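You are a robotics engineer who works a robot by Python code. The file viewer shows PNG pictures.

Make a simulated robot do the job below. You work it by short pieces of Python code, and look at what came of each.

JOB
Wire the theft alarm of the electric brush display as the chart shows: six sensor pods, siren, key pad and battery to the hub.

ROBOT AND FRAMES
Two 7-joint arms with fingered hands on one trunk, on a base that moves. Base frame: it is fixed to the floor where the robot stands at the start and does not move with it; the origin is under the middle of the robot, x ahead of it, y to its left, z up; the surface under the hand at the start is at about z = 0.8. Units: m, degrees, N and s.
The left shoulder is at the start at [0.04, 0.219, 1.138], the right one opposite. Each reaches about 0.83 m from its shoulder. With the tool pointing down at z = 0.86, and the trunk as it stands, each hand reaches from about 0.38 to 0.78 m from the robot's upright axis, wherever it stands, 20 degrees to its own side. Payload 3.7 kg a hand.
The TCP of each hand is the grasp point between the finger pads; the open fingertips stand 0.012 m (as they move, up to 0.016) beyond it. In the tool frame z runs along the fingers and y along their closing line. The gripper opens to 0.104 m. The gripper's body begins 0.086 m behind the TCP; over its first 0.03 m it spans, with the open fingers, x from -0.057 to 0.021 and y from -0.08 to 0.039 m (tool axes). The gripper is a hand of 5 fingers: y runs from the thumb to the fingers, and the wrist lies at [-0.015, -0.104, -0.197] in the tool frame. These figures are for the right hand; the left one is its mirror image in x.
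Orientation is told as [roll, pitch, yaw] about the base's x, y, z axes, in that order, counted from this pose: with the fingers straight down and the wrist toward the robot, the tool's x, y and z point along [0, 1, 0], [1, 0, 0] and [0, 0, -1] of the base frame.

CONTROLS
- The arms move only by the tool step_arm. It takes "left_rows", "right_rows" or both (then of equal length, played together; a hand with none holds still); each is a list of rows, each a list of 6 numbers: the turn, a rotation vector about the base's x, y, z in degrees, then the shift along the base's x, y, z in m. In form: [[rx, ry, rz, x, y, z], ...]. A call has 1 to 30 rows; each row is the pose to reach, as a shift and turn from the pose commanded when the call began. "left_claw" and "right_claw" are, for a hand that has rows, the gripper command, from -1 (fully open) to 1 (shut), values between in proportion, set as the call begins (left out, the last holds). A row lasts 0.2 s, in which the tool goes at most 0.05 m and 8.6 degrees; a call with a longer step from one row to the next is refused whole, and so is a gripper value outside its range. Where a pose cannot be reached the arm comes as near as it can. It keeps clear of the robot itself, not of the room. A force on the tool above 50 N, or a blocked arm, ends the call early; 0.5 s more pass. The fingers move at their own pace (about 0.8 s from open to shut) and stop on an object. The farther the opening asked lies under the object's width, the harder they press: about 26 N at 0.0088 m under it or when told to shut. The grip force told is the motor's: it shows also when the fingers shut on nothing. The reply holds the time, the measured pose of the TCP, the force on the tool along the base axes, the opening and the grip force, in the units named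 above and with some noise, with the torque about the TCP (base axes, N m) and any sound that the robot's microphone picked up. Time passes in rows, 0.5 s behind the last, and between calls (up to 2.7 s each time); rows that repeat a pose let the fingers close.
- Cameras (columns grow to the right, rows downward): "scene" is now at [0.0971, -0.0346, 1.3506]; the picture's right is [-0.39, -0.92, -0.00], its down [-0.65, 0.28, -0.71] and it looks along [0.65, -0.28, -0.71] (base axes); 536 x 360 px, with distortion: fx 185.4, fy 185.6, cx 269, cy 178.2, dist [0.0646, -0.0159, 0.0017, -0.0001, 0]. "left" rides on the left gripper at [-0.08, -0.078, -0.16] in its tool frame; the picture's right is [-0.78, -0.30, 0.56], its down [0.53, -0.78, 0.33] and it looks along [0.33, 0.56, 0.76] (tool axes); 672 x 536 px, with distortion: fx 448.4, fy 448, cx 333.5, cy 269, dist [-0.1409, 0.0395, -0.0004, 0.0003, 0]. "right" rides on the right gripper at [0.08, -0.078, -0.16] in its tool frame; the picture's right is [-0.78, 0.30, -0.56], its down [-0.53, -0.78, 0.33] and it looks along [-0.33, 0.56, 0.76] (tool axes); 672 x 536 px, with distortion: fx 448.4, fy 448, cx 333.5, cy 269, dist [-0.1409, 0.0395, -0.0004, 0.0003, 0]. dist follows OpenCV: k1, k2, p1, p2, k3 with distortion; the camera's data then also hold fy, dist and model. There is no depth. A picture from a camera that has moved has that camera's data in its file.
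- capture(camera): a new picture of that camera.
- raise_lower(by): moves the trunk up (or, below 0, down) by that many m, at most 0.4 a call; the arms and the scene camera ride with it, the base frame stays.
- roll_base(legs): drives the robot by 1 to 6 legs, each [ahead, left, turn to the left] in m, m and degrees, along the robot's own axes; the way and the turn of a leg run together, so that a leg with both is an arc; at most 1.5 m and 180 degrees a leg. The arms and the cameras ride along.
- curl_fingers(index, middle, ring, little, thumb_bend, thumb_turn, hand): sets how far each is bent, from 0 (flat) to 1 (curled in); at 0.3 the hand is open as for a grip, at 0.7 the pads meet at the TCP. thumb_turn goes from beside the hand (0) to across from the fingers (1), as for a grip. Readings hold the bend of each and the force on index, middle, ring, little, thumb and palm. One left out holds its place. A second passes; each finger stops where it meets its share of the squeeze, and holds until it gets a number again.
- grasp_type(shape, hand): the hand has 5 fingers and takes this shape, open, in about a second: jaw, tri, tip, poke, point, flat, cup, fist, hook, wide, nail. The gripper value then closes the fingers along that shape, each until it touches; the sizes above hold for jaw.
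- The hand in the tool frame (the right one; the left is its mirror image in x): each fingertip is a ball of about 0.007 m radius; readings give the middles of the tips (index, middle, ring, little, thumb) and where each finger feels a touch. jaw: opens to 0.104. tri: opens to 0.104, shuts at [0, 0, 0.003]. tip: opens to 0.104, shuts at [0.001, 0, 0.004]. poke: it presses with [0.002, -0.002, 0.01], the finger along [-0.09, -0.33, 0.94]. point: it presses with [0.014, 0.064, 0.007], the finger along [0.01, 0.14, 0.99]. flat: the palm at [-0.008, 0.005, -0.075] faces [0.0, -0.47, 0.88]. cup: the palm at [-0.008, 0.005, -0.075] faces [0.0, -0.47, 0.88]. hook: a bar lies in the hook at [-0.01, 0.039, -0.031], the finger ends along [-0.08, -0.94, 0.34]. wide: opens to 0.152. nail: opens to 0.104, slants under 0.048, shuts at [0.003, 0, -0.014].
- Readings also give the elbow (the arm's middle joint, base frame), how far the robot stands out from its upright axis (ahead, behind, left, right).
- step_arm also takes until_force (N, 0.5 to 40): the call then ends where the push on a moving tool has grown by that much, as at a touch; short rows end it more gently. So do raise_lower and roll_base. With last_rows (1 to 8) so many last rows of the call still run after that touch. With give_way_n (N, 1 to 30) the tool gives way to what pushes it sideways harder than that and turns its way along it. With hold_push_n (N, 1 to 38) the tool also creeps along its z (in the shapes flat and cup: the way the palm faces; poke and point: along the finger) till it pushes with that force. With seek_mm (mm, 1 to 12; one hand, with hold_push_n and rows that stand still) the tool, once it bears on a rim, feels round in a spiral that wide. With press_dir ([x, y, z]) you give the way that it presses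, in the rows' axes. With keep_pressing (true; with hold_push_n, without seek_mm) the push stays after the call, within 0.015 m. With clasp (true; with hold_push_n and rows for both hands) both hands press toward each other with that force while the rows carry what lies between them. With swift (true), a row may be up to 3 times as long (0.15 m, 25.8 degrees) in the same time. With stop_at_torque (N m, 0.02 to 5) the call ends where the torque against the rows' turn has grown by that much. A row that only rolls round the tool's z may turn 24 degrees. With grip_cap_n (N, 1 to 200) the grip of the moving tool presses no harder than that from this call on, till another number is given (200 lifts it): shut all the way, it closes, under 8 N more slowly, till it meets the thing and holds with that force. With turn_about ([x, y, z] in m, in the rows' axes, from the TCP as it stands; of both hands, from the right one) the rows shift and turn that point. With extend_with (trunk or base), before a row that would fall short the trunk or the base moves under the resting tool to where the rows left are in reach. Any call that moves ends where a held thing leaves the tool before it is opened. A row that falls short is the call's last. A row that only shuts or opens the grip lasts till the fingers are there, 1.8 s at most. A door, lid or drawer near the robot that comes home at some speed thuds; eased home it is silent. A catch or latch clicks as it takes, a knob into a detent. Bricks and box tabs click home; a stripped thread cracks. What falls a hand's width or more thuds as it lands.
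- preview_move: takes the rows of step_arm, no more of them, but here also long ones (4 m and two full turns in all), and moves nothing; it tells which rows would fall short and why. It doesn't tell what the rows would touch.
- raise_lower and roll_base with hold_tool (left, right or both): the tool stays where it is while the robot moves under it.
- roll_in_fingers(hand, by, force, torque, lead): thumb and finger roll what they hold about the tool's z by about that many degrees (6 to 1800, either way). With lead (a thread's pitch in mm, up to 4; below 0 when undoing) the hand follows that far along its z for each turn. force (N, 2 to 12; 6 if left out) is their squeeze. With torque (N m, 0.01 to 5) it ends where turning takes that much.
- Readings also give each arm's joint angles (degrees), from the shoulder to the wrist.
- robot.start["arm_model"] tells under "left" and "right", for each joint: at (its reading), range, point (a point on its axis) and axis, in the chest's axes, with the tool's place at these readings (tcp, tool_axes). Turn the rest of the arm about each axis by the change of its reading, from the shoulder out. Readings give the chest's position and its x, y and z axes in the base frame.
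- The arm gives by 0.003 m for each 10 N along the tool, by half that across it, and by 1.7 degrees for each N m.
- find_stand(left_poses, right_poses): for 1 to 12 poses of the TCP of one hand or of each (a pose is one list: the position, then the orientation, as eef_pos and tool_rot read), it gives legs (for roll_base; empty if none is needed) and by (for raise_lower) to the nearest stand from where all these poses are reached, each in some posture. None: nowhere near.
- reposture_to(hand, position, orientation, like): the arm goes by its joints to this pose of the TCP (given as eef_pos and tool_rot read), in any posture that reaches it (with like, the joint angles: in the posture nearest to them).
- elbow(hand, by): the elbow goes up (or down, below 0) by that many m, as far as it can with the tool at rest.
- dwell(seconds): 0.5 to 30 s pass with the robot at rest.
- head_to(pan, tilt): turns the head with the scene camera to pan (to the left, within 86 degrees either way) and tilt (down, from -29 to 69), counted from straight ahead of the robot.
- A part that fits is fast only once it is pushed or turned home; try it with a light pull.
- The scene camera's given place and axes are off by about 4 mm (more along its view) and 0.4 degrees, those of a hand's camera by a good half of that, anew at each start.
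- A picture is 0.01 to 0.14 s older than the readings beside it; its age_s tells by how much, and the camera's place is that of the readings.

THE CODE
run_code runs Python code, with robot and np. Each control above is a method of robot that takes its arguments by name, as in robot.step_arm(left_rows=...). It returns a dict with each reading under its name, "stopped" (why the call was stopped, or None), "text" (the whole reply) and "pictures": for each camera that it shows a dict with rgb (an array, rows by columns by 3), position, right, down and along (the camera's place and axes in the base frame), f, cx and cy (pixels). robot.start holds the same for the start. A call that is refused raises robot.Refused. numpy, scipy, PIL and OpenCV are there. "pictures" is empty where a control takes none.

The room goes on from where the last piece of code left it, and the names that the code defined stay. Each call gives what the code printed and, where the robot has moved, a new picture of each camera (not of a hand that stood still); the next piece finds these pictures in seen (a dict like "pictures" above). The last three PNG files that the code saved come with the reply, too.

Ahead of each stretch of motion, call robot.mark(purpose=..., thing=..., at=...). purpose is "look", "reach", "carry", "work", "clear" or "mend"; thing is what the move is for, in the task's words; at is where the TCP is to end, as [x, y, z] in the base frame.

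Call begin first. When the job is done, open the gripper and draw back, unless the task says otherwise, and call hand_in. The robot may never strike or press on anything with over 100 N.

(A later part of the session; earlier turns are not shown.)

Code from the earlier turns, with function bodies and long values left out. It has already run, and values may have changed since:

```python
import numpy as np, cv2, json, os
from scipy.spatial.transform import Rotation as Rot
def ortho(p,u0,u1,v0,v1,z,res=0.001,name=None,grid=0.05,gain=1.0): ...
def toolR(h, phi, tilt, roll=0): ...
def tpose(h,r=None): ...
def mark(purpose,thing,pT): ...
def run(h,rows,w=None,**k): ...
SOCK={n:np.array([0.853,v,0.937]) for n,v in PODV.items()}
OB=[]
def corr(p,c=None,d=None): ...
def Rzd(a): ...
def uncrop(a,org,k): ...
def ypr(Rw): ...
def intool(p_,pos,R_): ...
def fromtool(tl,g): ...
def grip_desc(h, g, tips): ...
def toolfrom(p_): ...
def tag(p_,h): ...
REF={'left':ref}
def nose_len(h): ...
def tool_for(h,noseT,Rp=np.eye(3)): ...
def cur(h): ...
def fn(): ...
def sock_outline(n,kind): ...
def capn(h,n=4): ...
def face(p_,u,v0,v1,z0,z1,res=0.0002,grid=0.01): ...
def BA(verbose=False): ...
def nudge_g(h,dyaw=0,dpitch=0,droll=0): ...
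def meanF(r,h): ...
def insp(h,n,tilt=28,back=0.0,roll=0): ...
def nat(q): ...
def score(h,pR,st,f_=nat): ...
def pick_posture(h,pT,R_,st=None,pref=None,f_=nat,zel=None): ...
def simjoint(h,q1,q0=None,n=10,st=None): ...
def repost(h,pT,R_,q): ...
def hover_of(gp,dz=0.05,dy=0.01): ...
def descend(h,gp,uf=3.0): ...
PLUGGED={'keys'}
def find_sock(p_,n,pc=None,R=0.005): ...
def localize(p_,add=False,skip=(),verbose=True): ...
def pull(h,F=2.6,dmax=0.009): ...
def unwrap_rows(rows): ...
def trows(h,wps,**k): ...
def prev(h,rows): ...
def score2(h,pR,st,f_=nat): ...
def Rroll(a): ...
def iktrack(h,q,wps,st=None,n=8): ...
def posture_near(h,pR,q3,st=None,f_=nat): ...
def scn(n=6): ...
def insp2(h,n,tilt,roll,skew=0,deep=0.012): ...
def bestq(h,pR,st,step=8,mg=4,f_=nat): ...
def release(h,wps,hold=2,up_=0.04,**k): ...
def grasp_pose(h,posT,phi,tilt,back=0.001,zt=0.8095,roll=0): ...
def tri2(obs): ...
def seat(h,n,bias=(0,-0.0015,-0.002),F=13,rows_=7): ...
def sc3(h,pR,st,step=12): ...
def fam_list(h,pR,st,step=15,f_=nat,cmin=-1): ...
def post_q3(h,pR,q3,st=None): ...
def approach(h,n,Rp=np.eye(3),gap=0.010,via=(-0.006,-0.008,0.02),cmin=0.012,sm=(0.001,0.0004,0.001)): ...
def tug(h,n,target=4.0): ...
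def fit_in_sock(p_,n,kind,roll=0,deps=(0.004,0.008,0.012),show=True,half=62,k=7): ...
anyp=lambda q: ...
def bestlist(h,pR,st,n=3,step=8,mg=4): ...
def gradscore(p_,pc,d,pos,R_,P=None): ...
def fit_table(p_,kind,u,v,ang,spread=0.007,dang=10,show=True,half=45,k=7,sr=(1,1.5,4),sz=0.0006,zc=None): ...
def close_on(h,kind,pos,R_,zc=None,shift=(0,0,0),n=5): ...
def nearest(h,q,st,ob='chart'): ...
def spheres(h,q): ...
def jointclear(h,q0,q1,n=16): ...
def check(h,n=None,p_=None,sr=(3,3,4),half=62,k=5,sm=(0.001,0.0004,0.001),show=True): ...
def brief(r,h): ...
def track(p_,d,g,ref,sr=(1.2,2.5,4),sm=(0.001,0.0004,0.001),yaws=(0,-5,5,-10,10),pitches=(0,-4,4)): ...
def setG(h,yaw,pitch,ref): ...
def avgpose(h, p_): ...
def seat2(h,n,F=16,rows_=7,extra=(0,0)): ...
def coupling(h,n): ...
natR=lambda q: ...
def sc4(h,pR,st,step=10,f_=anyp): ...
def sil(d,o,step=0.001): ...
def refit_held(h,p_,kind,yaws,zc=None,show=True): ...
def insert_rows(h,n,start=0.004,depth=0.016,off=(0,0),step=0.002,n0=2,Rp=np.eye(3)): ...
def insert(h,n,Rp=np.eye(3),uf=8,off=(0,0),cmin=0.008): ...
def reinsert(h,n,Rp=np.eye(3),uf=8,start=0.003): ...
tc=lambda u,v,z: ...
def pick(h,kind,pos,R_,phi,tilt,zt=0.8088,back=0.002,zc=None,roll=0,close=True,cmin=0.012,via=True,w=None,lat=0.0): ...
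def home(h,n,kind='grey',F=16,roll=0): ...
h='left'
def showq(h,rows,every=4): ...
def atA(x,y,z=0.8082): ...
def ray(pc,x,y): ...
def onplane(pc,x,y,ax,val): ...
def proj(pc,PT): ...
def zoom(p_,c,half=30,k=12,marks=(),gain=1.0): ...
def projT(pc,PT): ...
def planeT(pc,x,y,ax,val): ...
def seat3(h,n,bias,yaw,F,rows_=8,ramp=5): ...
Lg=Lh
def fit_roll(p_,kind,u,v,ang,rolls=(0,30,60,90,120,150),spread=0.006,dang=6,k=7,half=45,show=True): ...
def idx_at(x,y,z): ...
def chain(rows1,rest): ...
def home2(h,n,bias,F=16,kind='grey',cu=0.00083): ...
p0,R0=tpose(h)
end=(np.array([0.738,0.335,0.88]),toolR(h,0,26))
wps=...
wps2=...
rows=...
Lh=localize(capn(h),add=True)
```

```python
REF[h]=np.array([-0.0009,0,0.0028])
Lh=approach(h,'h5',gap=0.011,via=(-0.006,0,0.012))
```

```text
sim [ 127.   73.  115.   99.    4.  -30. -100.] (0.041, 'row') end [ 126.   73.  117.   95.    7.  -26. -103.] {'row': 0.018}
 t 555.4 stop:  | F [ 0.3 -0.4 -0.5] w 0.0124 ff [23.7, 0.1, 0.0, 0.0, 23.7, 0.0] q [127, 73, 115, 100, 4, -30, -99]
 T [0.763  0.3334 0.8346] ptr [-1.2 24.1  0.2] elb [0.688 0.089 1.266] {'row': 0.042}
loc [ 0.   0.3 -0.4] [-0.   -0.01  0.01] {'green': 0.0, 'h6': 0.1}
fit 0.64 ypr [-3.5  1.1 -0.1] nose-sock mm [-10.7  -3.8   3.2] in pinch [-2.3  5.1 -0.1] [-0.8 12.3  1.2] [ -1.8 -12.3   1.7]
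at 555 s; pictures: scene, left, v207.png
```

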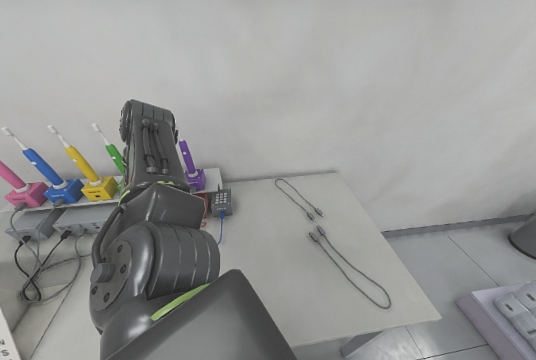

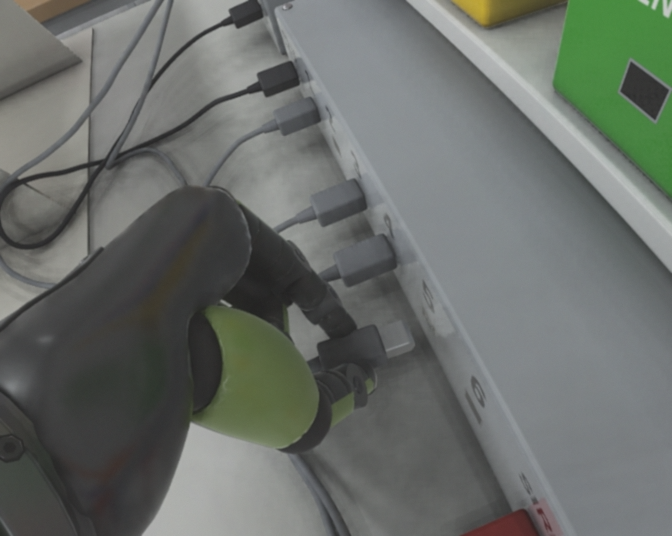

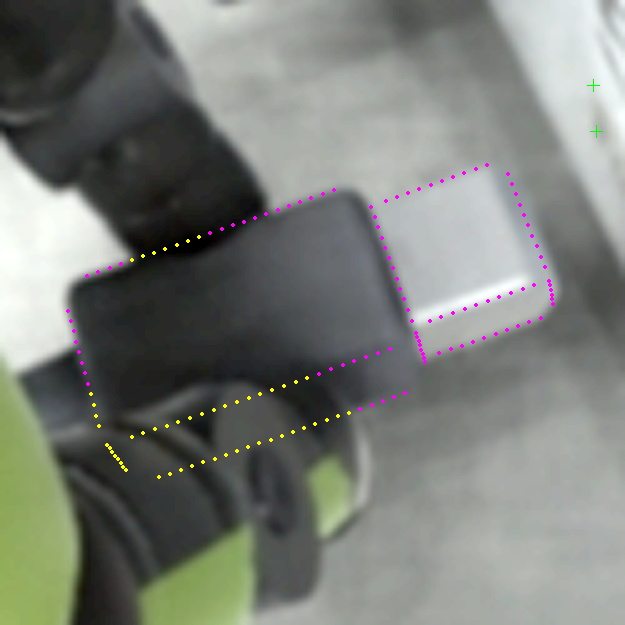

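```python
Lh=insert(h,'h5',Rp=Rzd(-1),off=(-0.0008,0.0016))
```

```text
sim [ 123.   71.  119.   94.   12.  -22. -105.] (0.014, 'row') 12
 t 558.5 stop: stopped in row 12 (left hand): the force on the tool changed by as muc | F [-2.7  0.3  2.1] w 0.0126 ff [24.0, 0.1, 0.0, 0.0, 23.4, 0.1] q [125, 72, 118, 95, 11, -23, -104]
 T [0.7804 0.3361 0.8338] ptr [ 1.6 23.   0.2] elb [0.691 0.081 1.266] {'row': 0.022}
fit 0.49 ypr [-3.  -0.4  0.3] nose-sock mm [ 6.3 -0.8  0.5] in pinch [-4.6  4.6  0.5] [-0.3 11.6  2.7] [ -1.  -12.2   2.9]
at 559 s; pictures: scene, left, v208.png
```

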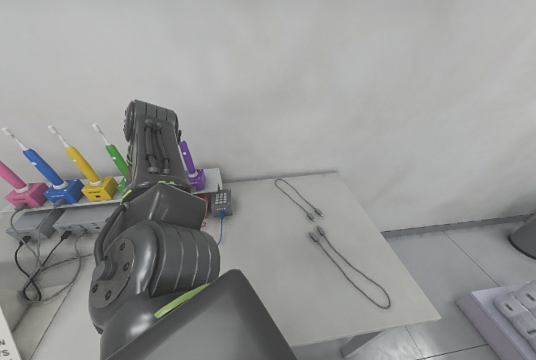

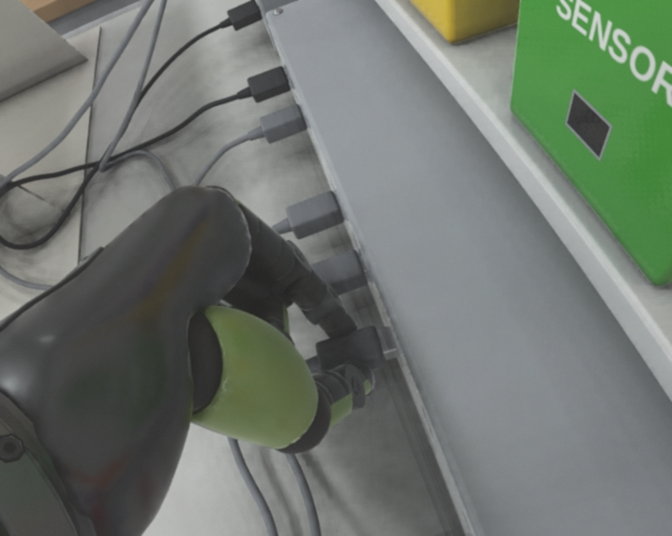

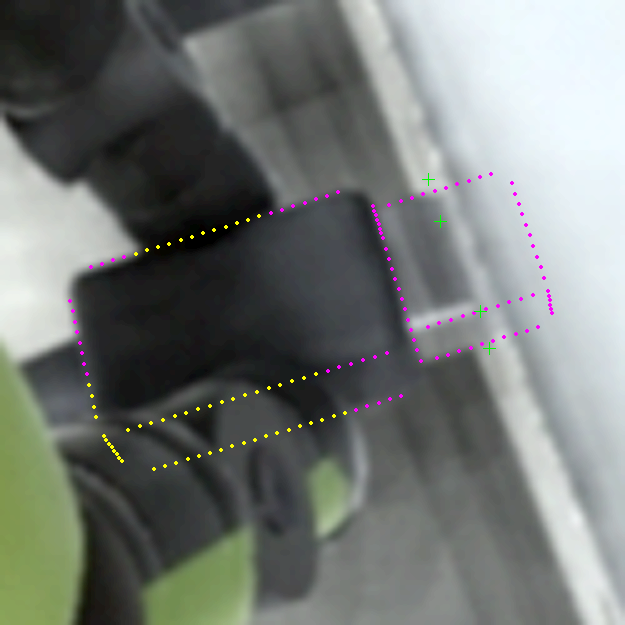

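```python
Lh=home2(h,'h5',(0,-0.0062,-0.0008),cu=0.0009)
```

```text
t 560.3 stop:  | F [-14.3   5.9   3.3] w 0.0127 ff [27.2, 0.0, 0.0, 0.1, 21.5, 0.0] q [122, 71, 121, 94, 15, -21, -107]
   > heard: snap
 T [0.7854 0.3321 0.8353] ptr [ 1.8 22.6  0.7] elb [0.693 0.076 1.261] {'row': 0.016, 'pod_orange': 0.044, 'br_orange': 0.048}
meanF [-12.436    5.3841   3.18  ] M [0.0031 0.0632 0.1   ]
 t 561.9 stop:  | F [ 3.1 -1.3 -0.5] w 0.0122 ff [22.8, 0.0, 0.1, 0.1, 24.5, 0.1] q [125, 72, 118, 95, 10, -24, -104]
 T [0.7837 0.3347 0.8351] ptr [ 1.1 23.3  0.4] elb [0.691 0.081 1.266] {'row': 0.018}
tug [-0.0158  0.0082  0.0015] [ 3.  -1.4  0.1]
loc [ 1.1 -0.7  0.3] [-0.01 -0.02 -0.02] {'green': 0.1}
insock 0.62 ypr [-0.9  6.4 -0.1] nose-sock [12.1 -0.9  2.2] gap mm -0.1
at 562 s; pictures: scene, v209.png
```

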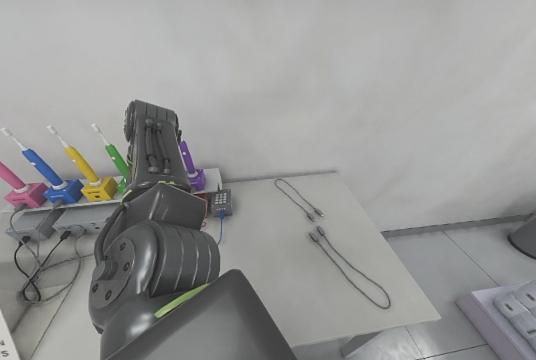

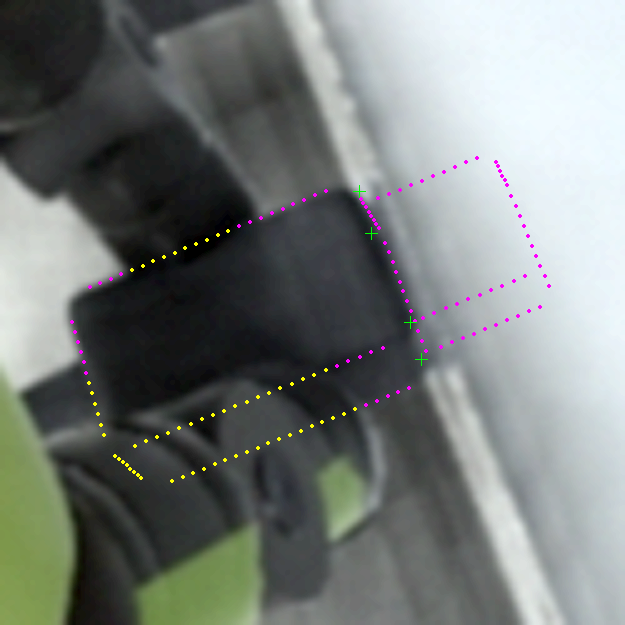

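```python
PLUGGED.add('h5')
ortho(corr(Lg),0.60,0.82,-0.46,-0.30,0.806,0.00022,fn(),grid=0.02)
zoom(Lg,(262,135),90,6)
S=scn(10);ortho(S,0.38,1.03,-0.55,-0.15,0.803,0.0007,fn(),grid=0.05)
```

```text
at 562 s; pictures: v210.png, v211.png, v212.png
```

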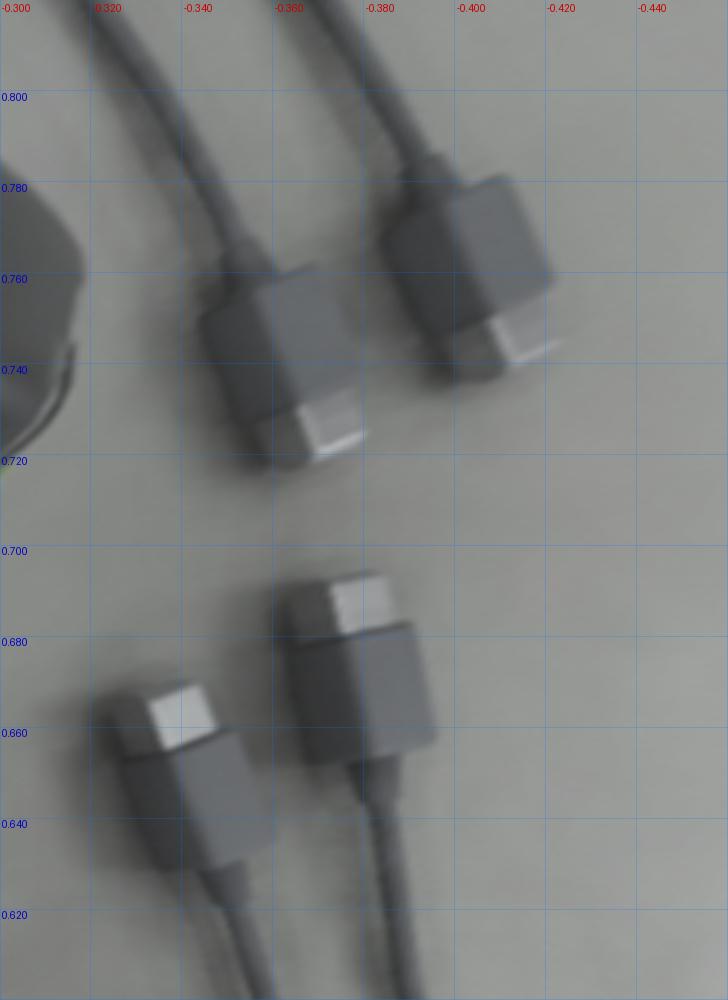

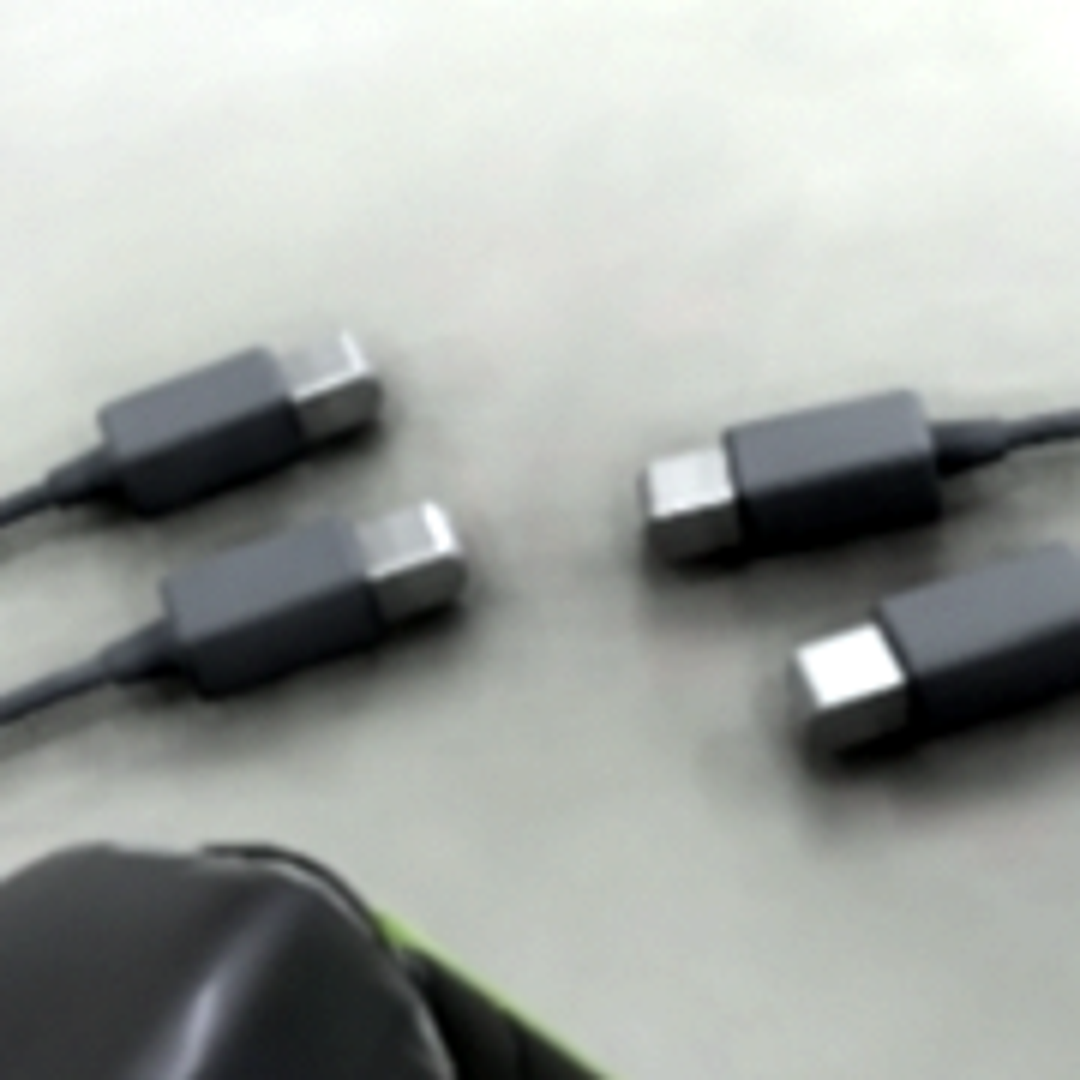

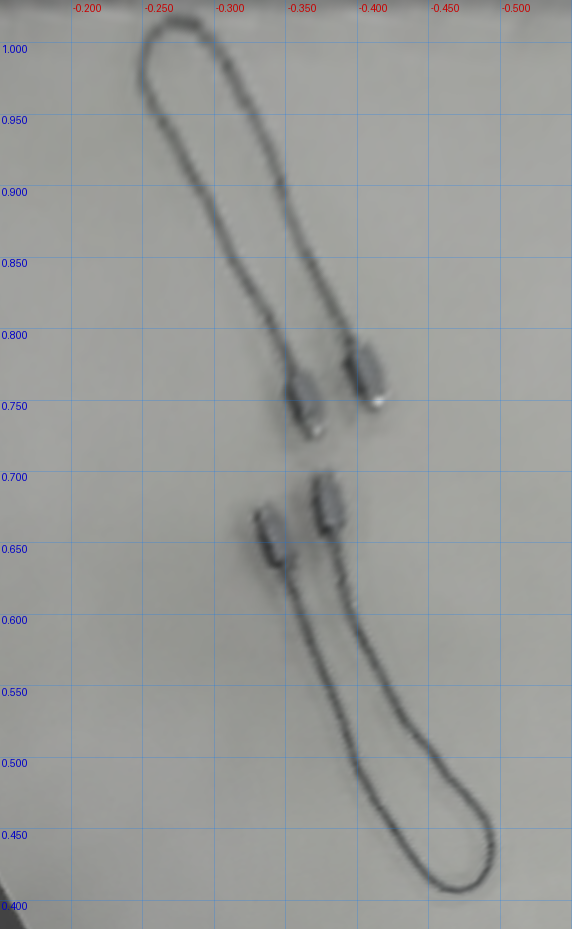

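```python
gp=grasp_pose(h,(0.765,-0.403),-154,28);hv=hover_of(gp,dz=0.05,dy=0.015);print(hv[0].round(3))
wps=[(np.array([0.742,0.30,0.945]),toolR(h,0,23)),(np.array([0.745,0.19,0.985]),toolR(h,0,22)),(np.array([0.765,0.02,0.98]),toolR(h,-12,22)),(np.array([0.795,-0.2,0.925]),toolR(h,-80,25)),hv]
rows=release(h,wps,vmax=0.042,wmax=8.4,blend=0.04,up_=0.045);print(len(rows))
q=showq(h,rows,every=4)
```

```text
[ 0.782 -0.378  0.857]
sim [ 93.  15. 145.  63. -74. -63. -87.] (0.02, 'row') 31
31
0 [0.784 0.335 0.835] [ 124.   72.  119.   96.   11.  -24. -104.] 0.0 elb [0.69 0.08 1.27] {'row': 0.02}
4 [0.758 0.318 0.911] [137.  60. 101. 111.  -3. -26. -91.] 0.0 elb [0.69 0.05 1.33] {}
8 [0.747 0.18  0.984] [132.  30. 111. 131.   6. -19. -89.] 0.0 elb [ 0.64 -0.09  1.4 ] {}
12 [0.766 0.017 0.979] [123.   6. 130. 133.  17. -11. -85.] 0.0 elb [ 0.56 -0.22  1.39] {}
16 [ 0.781 -0.094  0.953] [121.   5. 139. 132.   5. -31. -93.] 0.0 elb [ 0.56 -0.23  1.38] {}
20 [ 0.794 -0.199  0.926] [ 118.    9.  144.  121.  -14.  -43. -101.] 0.0 elb [ 0.58 -0.22  1.36] {}
24 [ 0.79  -0.28   0.896] [ 110.   13.  145.  104.  -43.  -51. -101.] 0.0 elb [ 0.6  -0.22  1.32] {}
28 [ 0.784 -0.359  0.865] [ 97.  14. 145.  74. -69. -60. -91.] 0.0 elb [ 0.62 -0.23  1.25] {}
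30 [ 0.783 -0.378  0.858] [ 93.  15. 145.  63. -74. -63. -87.] 0.0 elb [ 0.62 -0.22  1.23] {}
(0.02, 'row') every row is in reach
at 562 s; pictures: scene
```

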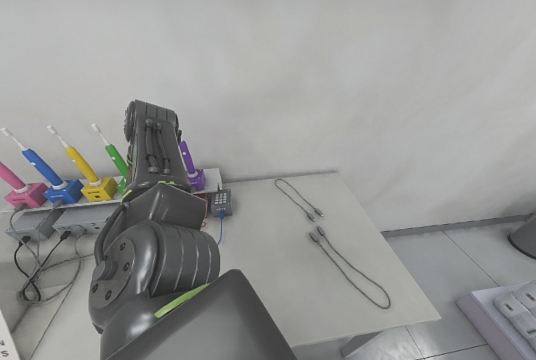

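```python
rows=release(h,wps,vmax=0.046,wmax=8.45,blend=0.04,up_=0.045);print(len(rows),prev(h,rows))
mark('reach','far grey lead, first plug',gp[0])
run(h,rows,w=0.025)
Lh=localize(capn(h))
pos,R_=fit_table(Lh,'grey',0.765,-0.403,-154,0.007,7.5,k=6)
```

```text
sim [ 93.  15. 145.  63. -74. -63. -87.] (0.02, 'row') 30
30 every row is in reach
 t 569.7 stop:  | F [ 0.6 -0.7  0.5] w 0.0256 ff [0.0, 0.0, 0.1, 0.0, 0.1, 0.0] q [90, 10, 136, 66, -66, -69, -86]
 T [ 0.7801 -0.3772  0.8563] ptr [-153.4   27.7   -0.2] elb [ 0.6   -0.243  1.213] {}
no sockets seen
plug [ 0.7631 -0.4045  0.8057] [-154.4   -3.6   -0.8] 4.23 0.59
at 570 s; pictures: scene, left, v213.png
```

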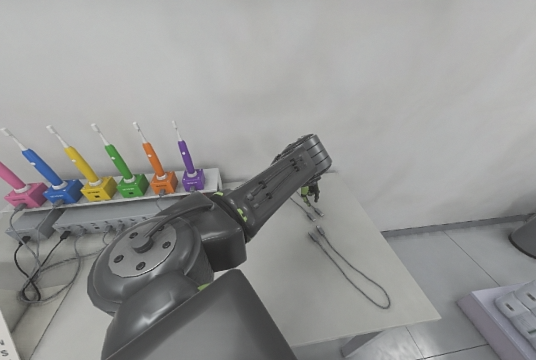

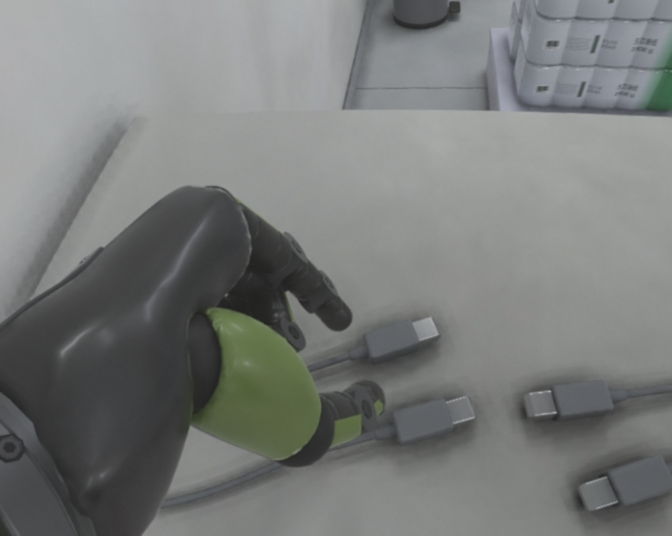

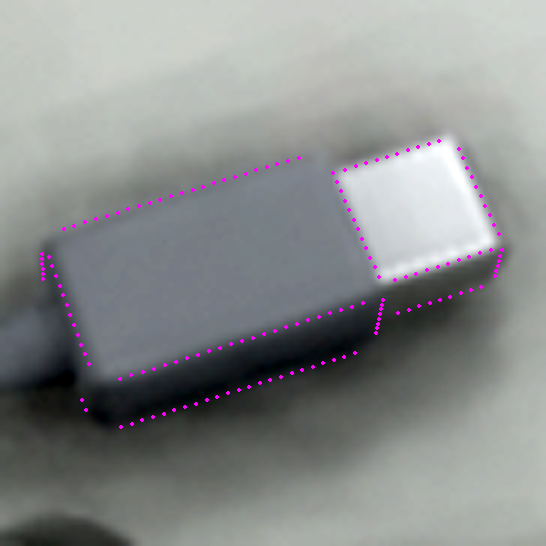

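```python
L5=Lh
g6a=fit_table(Lh,'grey',0.645,-0.342,20,0.007,7.5,show=False)
pos,R_=pick(h,'grey',pos,R_,-154.4,28,back=0.002,w=0.028);print(REF[h])
```

```text
plug [ 0.6428 -0.3451  0.8051] [20.8 -0.4 -0.4] 4.81 0.67
sim [ 83.  10. 139.  57. -63. -64. -85.] (0.036, 'table')
 t 572.5 stop:  | F [0.  0.  0.2] w 0.0272 ff [0.0, 0.0, 0.1, 0.0, 0.0, 0.0] q [81, 8, 133, 56, -58, -68, -83]
 T [ 0.7662 -0.4029  0.8144] ptr [-154.6   28.     0. ] elb [ 0.587 -0.246  1.165] {'table': 0.039}
plug [ 0.7622 -0.4039  0.8048] [-155.6   -0.9   -1.6] 4.29 0.54
tips in plug [[-2.6, 19.7, 5.0], [-1.9, -23.3, 5.0]]
 t 574.0 stop:  | F [ 0.9 -0.1  0.5] w 0.0106 ff [10.8, 0.0, 0.0, 0.1, 11.3, 0.0] q [80, 8, 133, 56, -58, -68, -83]
 T [ 0.7681 -0.402   0.8124] ptr [-154.5   28.     0. ] elb [ 0.592 -0.241  1.164] {'table': 0.038}
held [ 0.7624 -0.4021  0.8063] [-159.4   -0.8   -0.1] 0.49 ref [-1.9 -0.4  2.8] [-4.9 -0.7 -0. ]
[-0.0019 -0.0004  0.0028]
at 574 s; pictures: scene, left, v214.png
```

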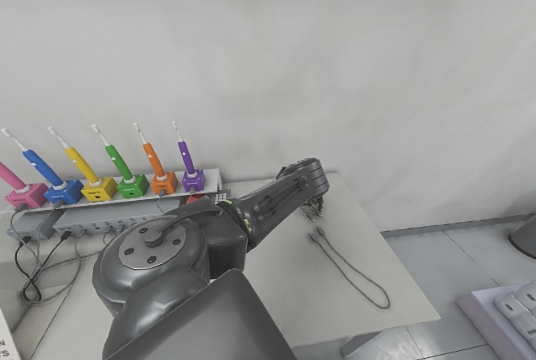

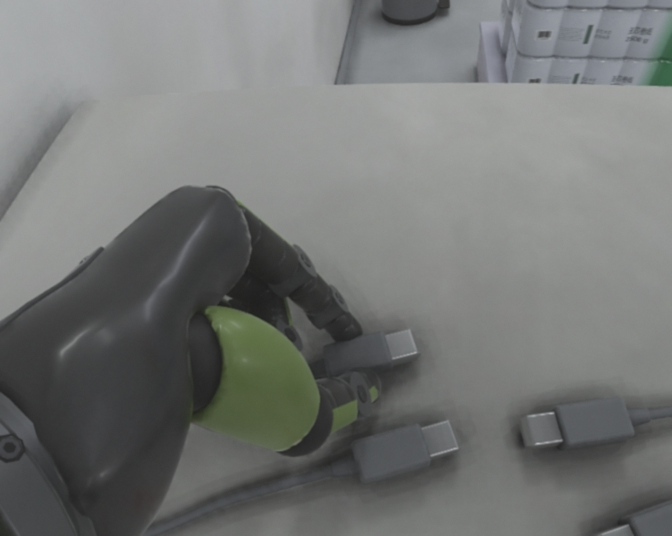

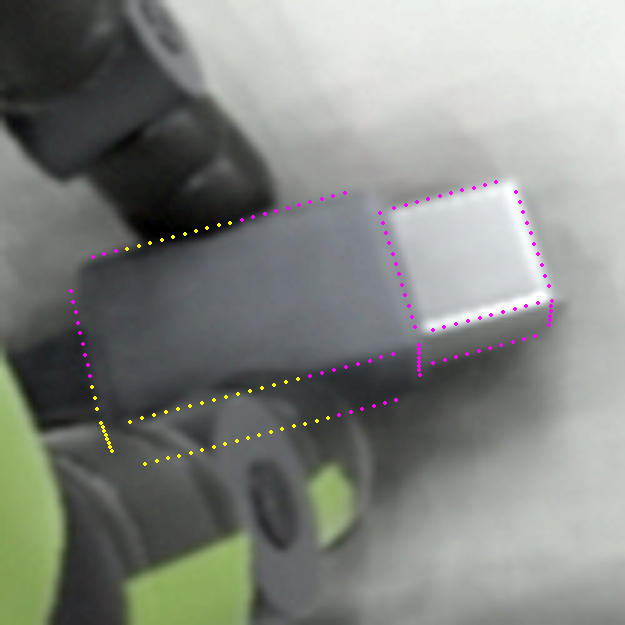

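```python
REF[h]=np.array([-0.0021,0,0.003])
p0,R0=tpose(h)
end=(np.array([0.745,0.293,0.885]),toolR(h,0,27))
wps=[(p0+[0.012,0.006,0.055],Rzd(5)@R0),(np.array([0.815,-0.30,0.925]),toolR(h,-105,25)),(np.array([0.80,-0.16,0.955]),toolR(h,-50,23)),(np.array([0.765,0.0,0.985]),toolR(h,-8,22)),(np.array([0.745,0.16,0.99]),toolR(h,3,22)),(np.array([0.735,0.285,0.96]),toolR(h,1,25)),end]
rows=trows(h,wps,vmax=0.044,wmax=8.45,blend=0.035);print(len(rows))
q=showq(h,rows,every=4)
```

```text
28
0 [ 0.771 -0.401  0.823] [ 82.   7. 133.  58. -58. -68. -82.] 0.0 elb [ 0.59 -0.25  1.17] {'table': 0.046}
4 [ 0.801 -0.343  0.899] [ 98.   1. 131.  90. -48. -61. -81.] 0.0 elb [ 0.56 -0.27  1.26] {}
8 [ 0.813 -0.265  0.933] [106.  -5. 131. 111. -33. -47. -74.] 0.0 elb [ 0.53 -0.28  1.3 ] {}
12 [ 0.803 -0.18   0.951] [111. -10. 133. 122. -20. -27. -62.] 0.0 elb [ 0.5  -0.29  1.33] {}
16 [ 0.78  -0.062  0.974] [117.  -6. 132. 129. -13.  -9. -52.] 0.0 elb [ 0.51 -0.27  1.36] {}
20 [0.754 0.095 0.988] [121.  12. 120. 133. -14.  -9. -53.] 0.0 elb [ 0.59 -0.2   1.38] {}
24 [0.738 0.266 0.963] [120.  44. 105. 125. -22. -31. -59.] 0.0 elb [ 0.69 -0.06  1.33] {}
27 [0.746 0.294 0.885] [105.  56. 122. 114.  -9. -38. -67.] 0.0 elb [ 0.7  -0.01  1.26] {}
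(0.046, 'table') every row is in reach
at 574 s; pictures: scene
```

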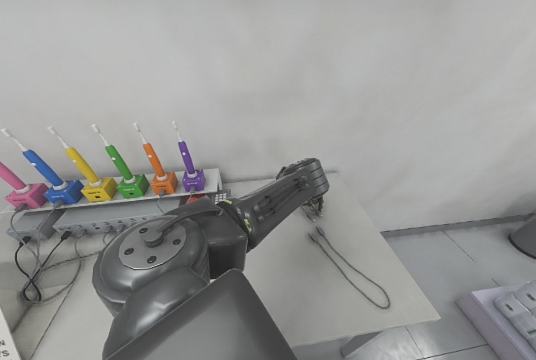

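```python
rows=trows(h,wps[:4]+[(np.array([0.752,0.10,0.99]),toolR(h,2,22))],vmax=0.032,wmax=8.2,blend=0.035);print(len(rows),prev(h,rows))
mark('carry','far grey lead to HUB 6',tool_for(h,SOCK['h6']-[0.01,0,0])[0])
run(h,rows)
Lh=localize(capn(h));check(h,None,Lh)
```

```text
25 every row is in reach
 t 580.0 stop:  | F [0.3 1.2 0.4] w 0.012 ff [10.7, 0.0, 0.1, 0.1, 10.6, 0.0] q [125, 14, 121, 132, 25, -6, -92]
 T [0.7519 0.0981 0.992 ] ptr [ 1.9 22.2  0.6] elb [ 0.594 -0.182  1.392] {}
loc [-0.1  0.3  0.4] [ 0.03 -0.01  0.01] {'yellow': 0.0, 'green': 0.1}
fit 0.64 ypr [-0.7 -5.5  0.7] nose-sock mm [0.7828 0.0955 0.9837] in pinch [-2.5  0.3  0.3] [-1.5 12.5  1.6] [ -2.5 -13.4   2.7]
at 580 s; pictures: scene, left, v215.png
```

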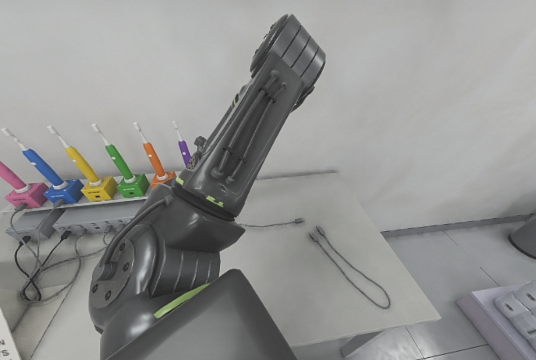

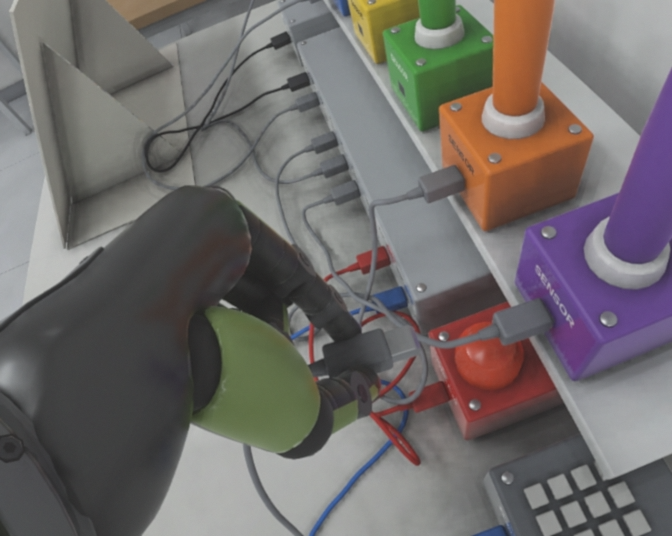

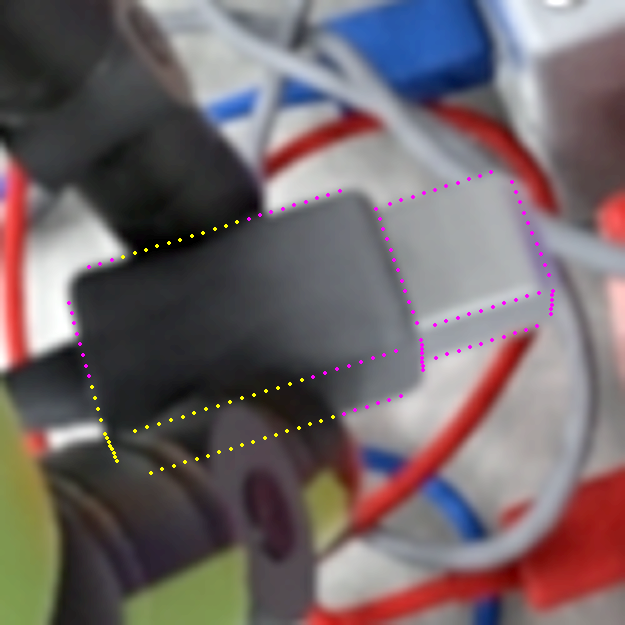

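```python
rows=trows(h,[(np.array([0.742,0.18,0.99]),toolR(h,3,22)),(np.array([0.737,0.288,0.96]),toolR(h,2,25)),(np.array([0.748,0.294,0.88]),toolR(h,1,27))],vmax=0.026,wmax=8,blend=0.03);print(len(rows),prev(h,rows))
run(h,rows)
Lh=localize(capn(h),add=True);check(h,'h6',Lh)
```

```text
13 every row is in reach
 t 584.0 stop:  | F [-0.4  0.1 -0.3] w 0.0121 ff [10.4, 0.0, 0.0, 0.1, 10.3, 0.0] q [143, 65, 104, 113, 9, -36, -104]
 T [0.7451 0.2974 0.8794] ptr [ 1.  26.8 -0.1] elb [0.68  0.076 1.318] {}
loc [ 0.9 -0.9  0.1] [-0.02 -0.02 -0.03] {'green': 0.1}
fit 0.68 ypr [ 1.   1.1 -0.1] nose-sock mm [-24.3   1.7  48.8] in pinch [-0.   2.3  0. ] [-1.7 12.6  1.2] [ -2.4 -12.8   2.4]
at 584 s; pictures: scene, left, v216.png
```

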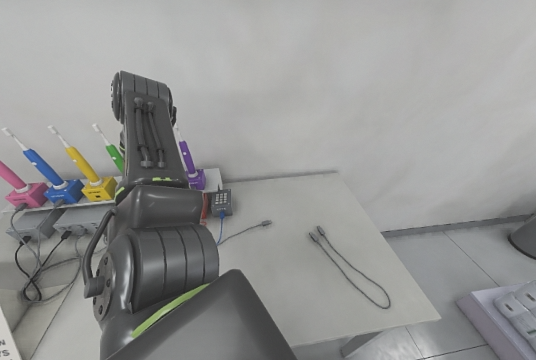

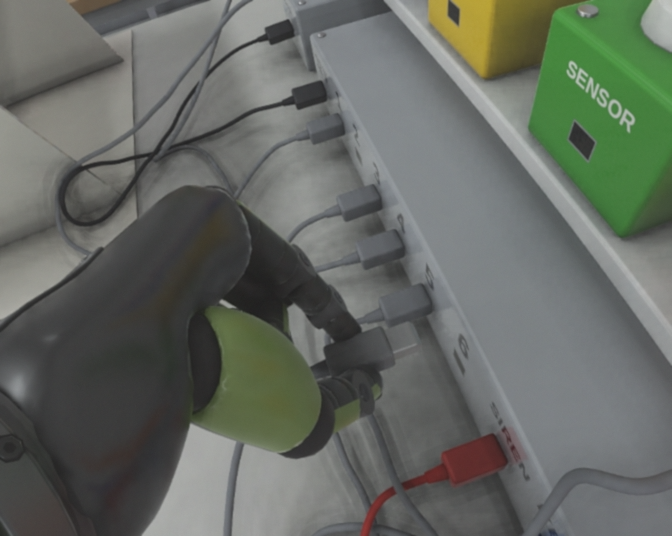

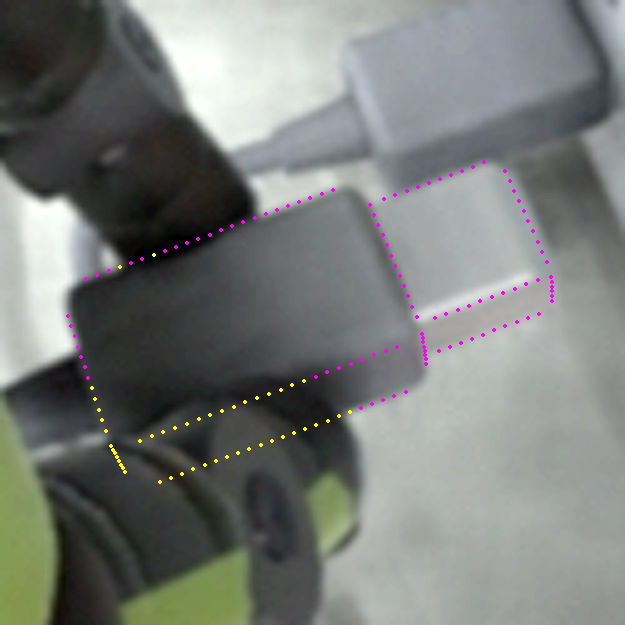

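```python
pc=corr(Lh)
for xy in [(372,415),(385,450),(400,485),(338,435),(360,490)]:print(xy,planeT(pc,*xy,2,0.835).round(3),planeT(pc,*xy,2,0.803).round(3))
c=projT(pc,SOCK['h6']);zoom(Lh,c,30,12,[proj(pc,X)[0] for X in sock_outline('h6','grey')])
```

```text
(372, 415) [0.749 0.28  0.835] [0.749 0.288 0.803]
(385, 450) [0.75  0.262 0.835] [0.75  0.268 0.803]
(400, 485) [0.751 0.245 0.835] [0.751 0.248 0.803]
(338, 435) [0.73  0.276 0.835] [0.728 0.284 0.803]
(360, 490) [0.733 0.248 0.835] [0.731 0.252 0.803]
at 584 s; pictures: v217.png
```

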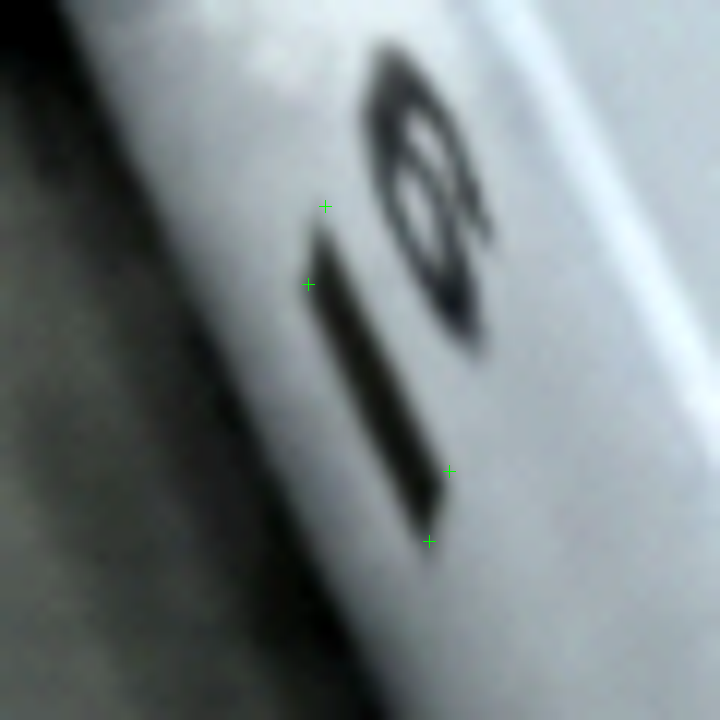

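```python
REF[h]=np.array([-0.002,0,0.0026])
Lh=approach(h,'h6',gap=0.008,via=(-0.001,0,0.02))
```

```text
sim [ 138.   72.  114.  105.   17.  -36. -114.] (0.043, 'row') end [ 137.   72.  116.  101.   21.  -32. -118.] {'row': 0.021}
 t 585.3 stop:  | F [ 0.6 -0.3 -0.1] w 0.012 ff [10.6, 0.1, 0.0, 0.0, 10.6, 0.1] q [137, 72, 114, 104, 17, -35, -114]
 T [0.7649 0.2945 0.8313] ptr [ 0.1 25.9  0. ] elb [0.684 0.094 1.278] {'row': 0.04}
loc [-0.3 -1.3  1.3] [-0.08 -0.02  0.03] {'green': 0.3, 'h6': 0.4}
fit 0.64 ypr [-2.7  1.  -0.5] nose-sock mm [-6.6 -3.  -0.6] in pinch [-2.8  3.1 -0.4] [-1.9 12.7  1.3] [ -2.3 -12.7   2.7]
at 585 s; pictures: scene, left, v218.png
```

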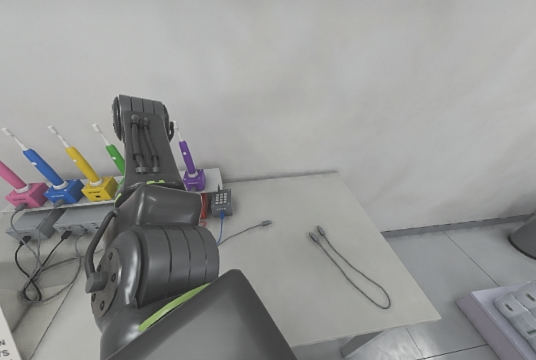

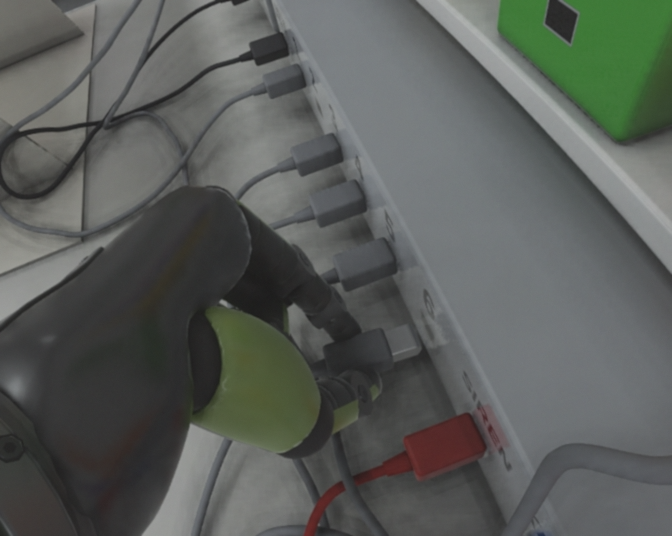

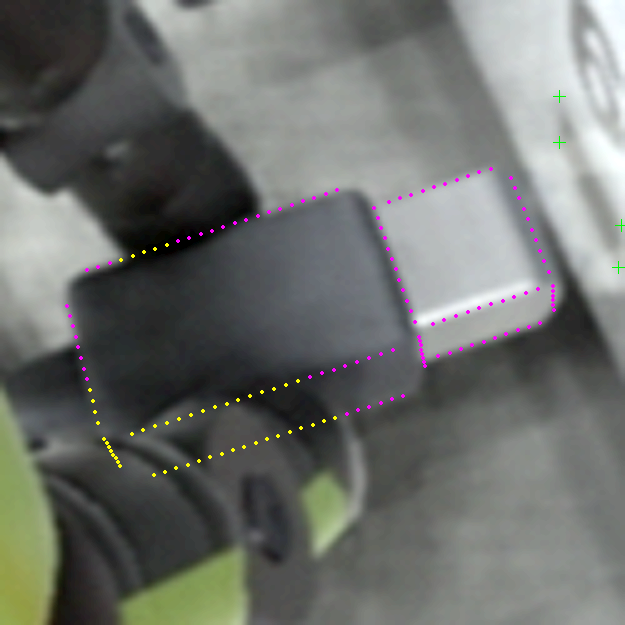

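```python
OB.pop();OB.pop()
Lh=localize(capn(h),skip=('h6',));nose,R_=check(h,'h6',Lh,show=False)
pc=corr(Lh);c=projT(pc,SOCK['h6']);zoom(Lh,c-[8,0],34,11,[proj(pc,X)[0] for X in sock_outline('h6','grey')])
for n in ('h5','h4','h3'):
    fit_in_sock(Lh,n,'grey',0,deps=(0.012,),show=False)
```

```text
loc [ 0.6 -0.2  0.5] [ 0.   -0.02 -0.01] {'green': 0.0}
fit 0.66 ypr [-2.9  1.9 -0.2] nose-sock mm [-5.8 -1.7 -0.9] in pinch [-3.   4.  -0.1] [-1.9 12.7  1.2] [ -2.3 -12.6   2.8]
insock 0.82 ypr [ 1.3 -0.5 -2.2] nose-sock [12.5  0.4  0.1] gap mm -0.5
insock 0.88 ypr [ 2.7 -1.8 -1. ] nose-sock [12.3  0.7 -0.1] gap mm -0.3
insock 0.91 ypr [ 2.  -0.2 -1.4] nose-sock [12.6 -0.1  0.5] gap mm -0.6
at 585 s; pictures: v219.png
```

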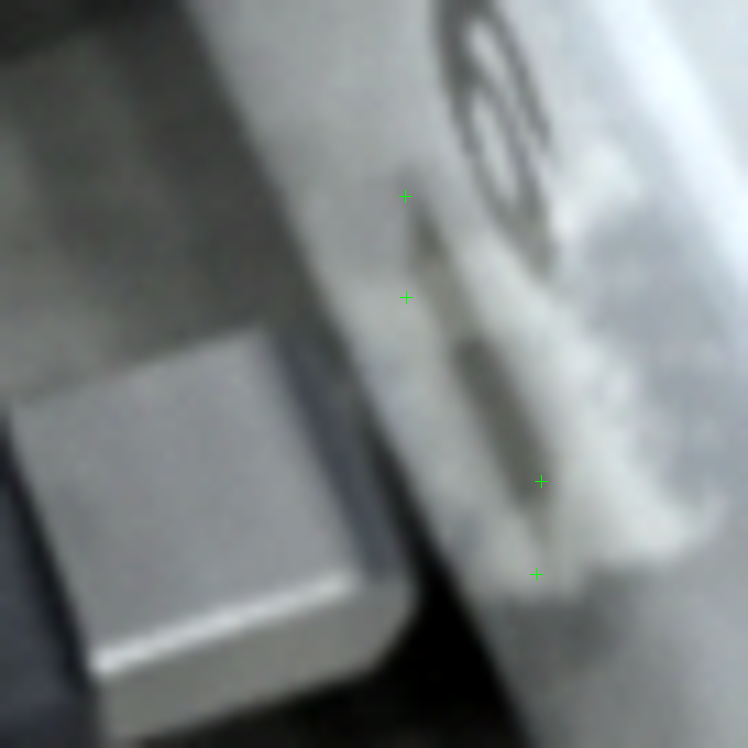

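```python
Lh=insert(h,'h6',Rp=Rzd(-1)@Rot.from_euler('y',-0.7,degrees=True).as_matrix(),off=(-0.0003,0.0015),uf=7)
```

```text
sim [ 134.   71.  118.  101.   25.  -30. -120.] (0.018, 'row') 12
 t 588.5 stop: stopped in row 12 (left hand): the force on the tool changed by as muc | F [-1.9  0.6 -0.3] w 0.01 ff [24.6, 0.0, 0.0, 0.0, 24.1, 0.0] q [134, 70, 118, 101, 24, -30, -119]
 T [0.7794 0.2941 0.8352] ptr [ 2.1 24.3  0.1] elb [0.686 0.078 1.282] {'row': 0.024}
fit 0.48 ypr [-0.6 -0.2  0.1] nose-sock mm [6.9 1.3 1.3] in pinch [-2.7  3.5  0.1] [-1.  11.7  1.8] [ -2.3 -12.    3.4]
at 588 s; pictures: scene, left, v220.png
```

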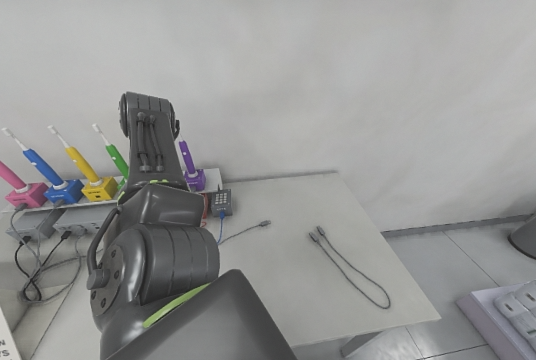

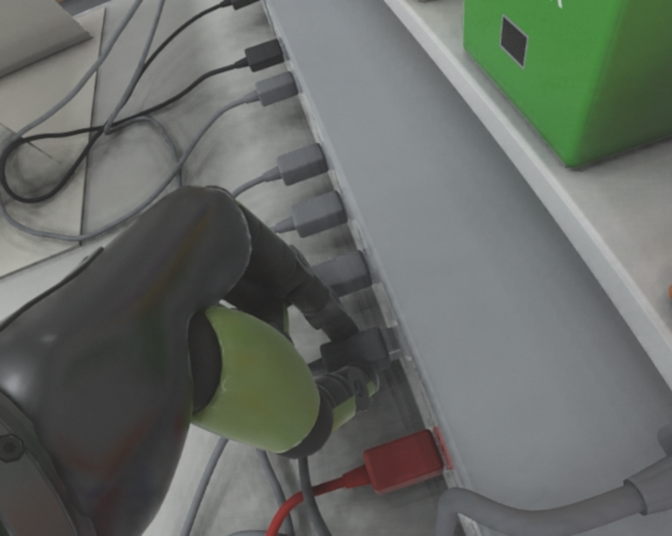

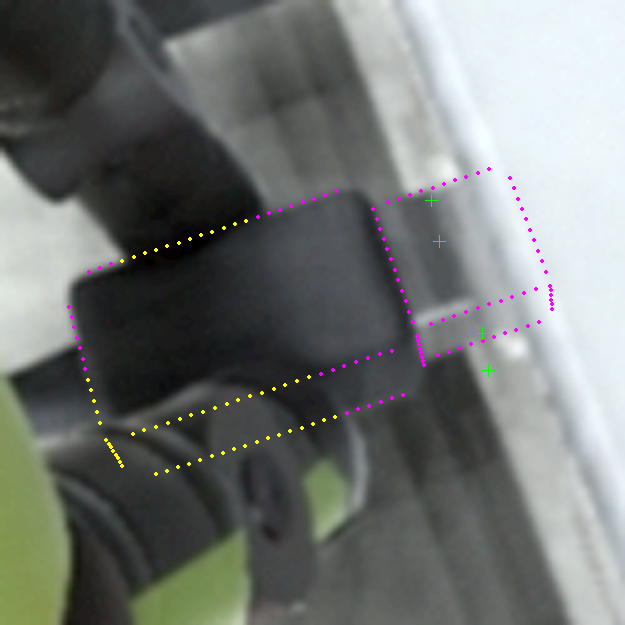

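```python
Lh=home2(h,'h6',(0,-0.0055,-0.0015),cu=0.00094)
S=scn(10);ortho(S,0.38,0.95,-0.55,0.08,0.805,0.0006,fn(),grid=0.05)
```

```text
t 590.4 stop:  | F [-15.2   4.6   4.1] w 0.01 ff [27.8, 0.1, 0.0, 0.0, 22.3, 0.0] q [132, 70, 120, 100, 28, -28, -122]
   > heard: snap
 T [0.7854 0.2921 0.8352] ptr [ 2.8 24.4  0.4] elb [0.688 0.079 1.282] {'row': 0.019}
meanF [-12.3461   5.025    2.39  ] M [0.0647 0.0285 0.11  ]
 t 591.9 stop:  | F [ 6.7 -0.5 -0.1] w 0.0099 ff [22.1, 0.0, 0.0, 0.1, 22.5, 0.0] q [134, 70, 118, 102, 23, -30, -117]
 T [0.7817 0.2934 0.8344] ptr [ 1.9 24.9  0. ] elb [0.687 0.081 1.282] {'row': 0.02}
tug [-0.017   0.0072  0.0016] [ 6.2 -0.3 -0.1]
loc [ 0.1 -0.3 -0.3] [-0.01  0.   -0.01] {'green': 0.0}
insock 0.57 ypr [ 3.8 -3.7 -0.1] nose-sock [11.7  0.6 -1.1] gap mm 0.3
at 592 s; pictures: scene, v221.png, v222.png
```

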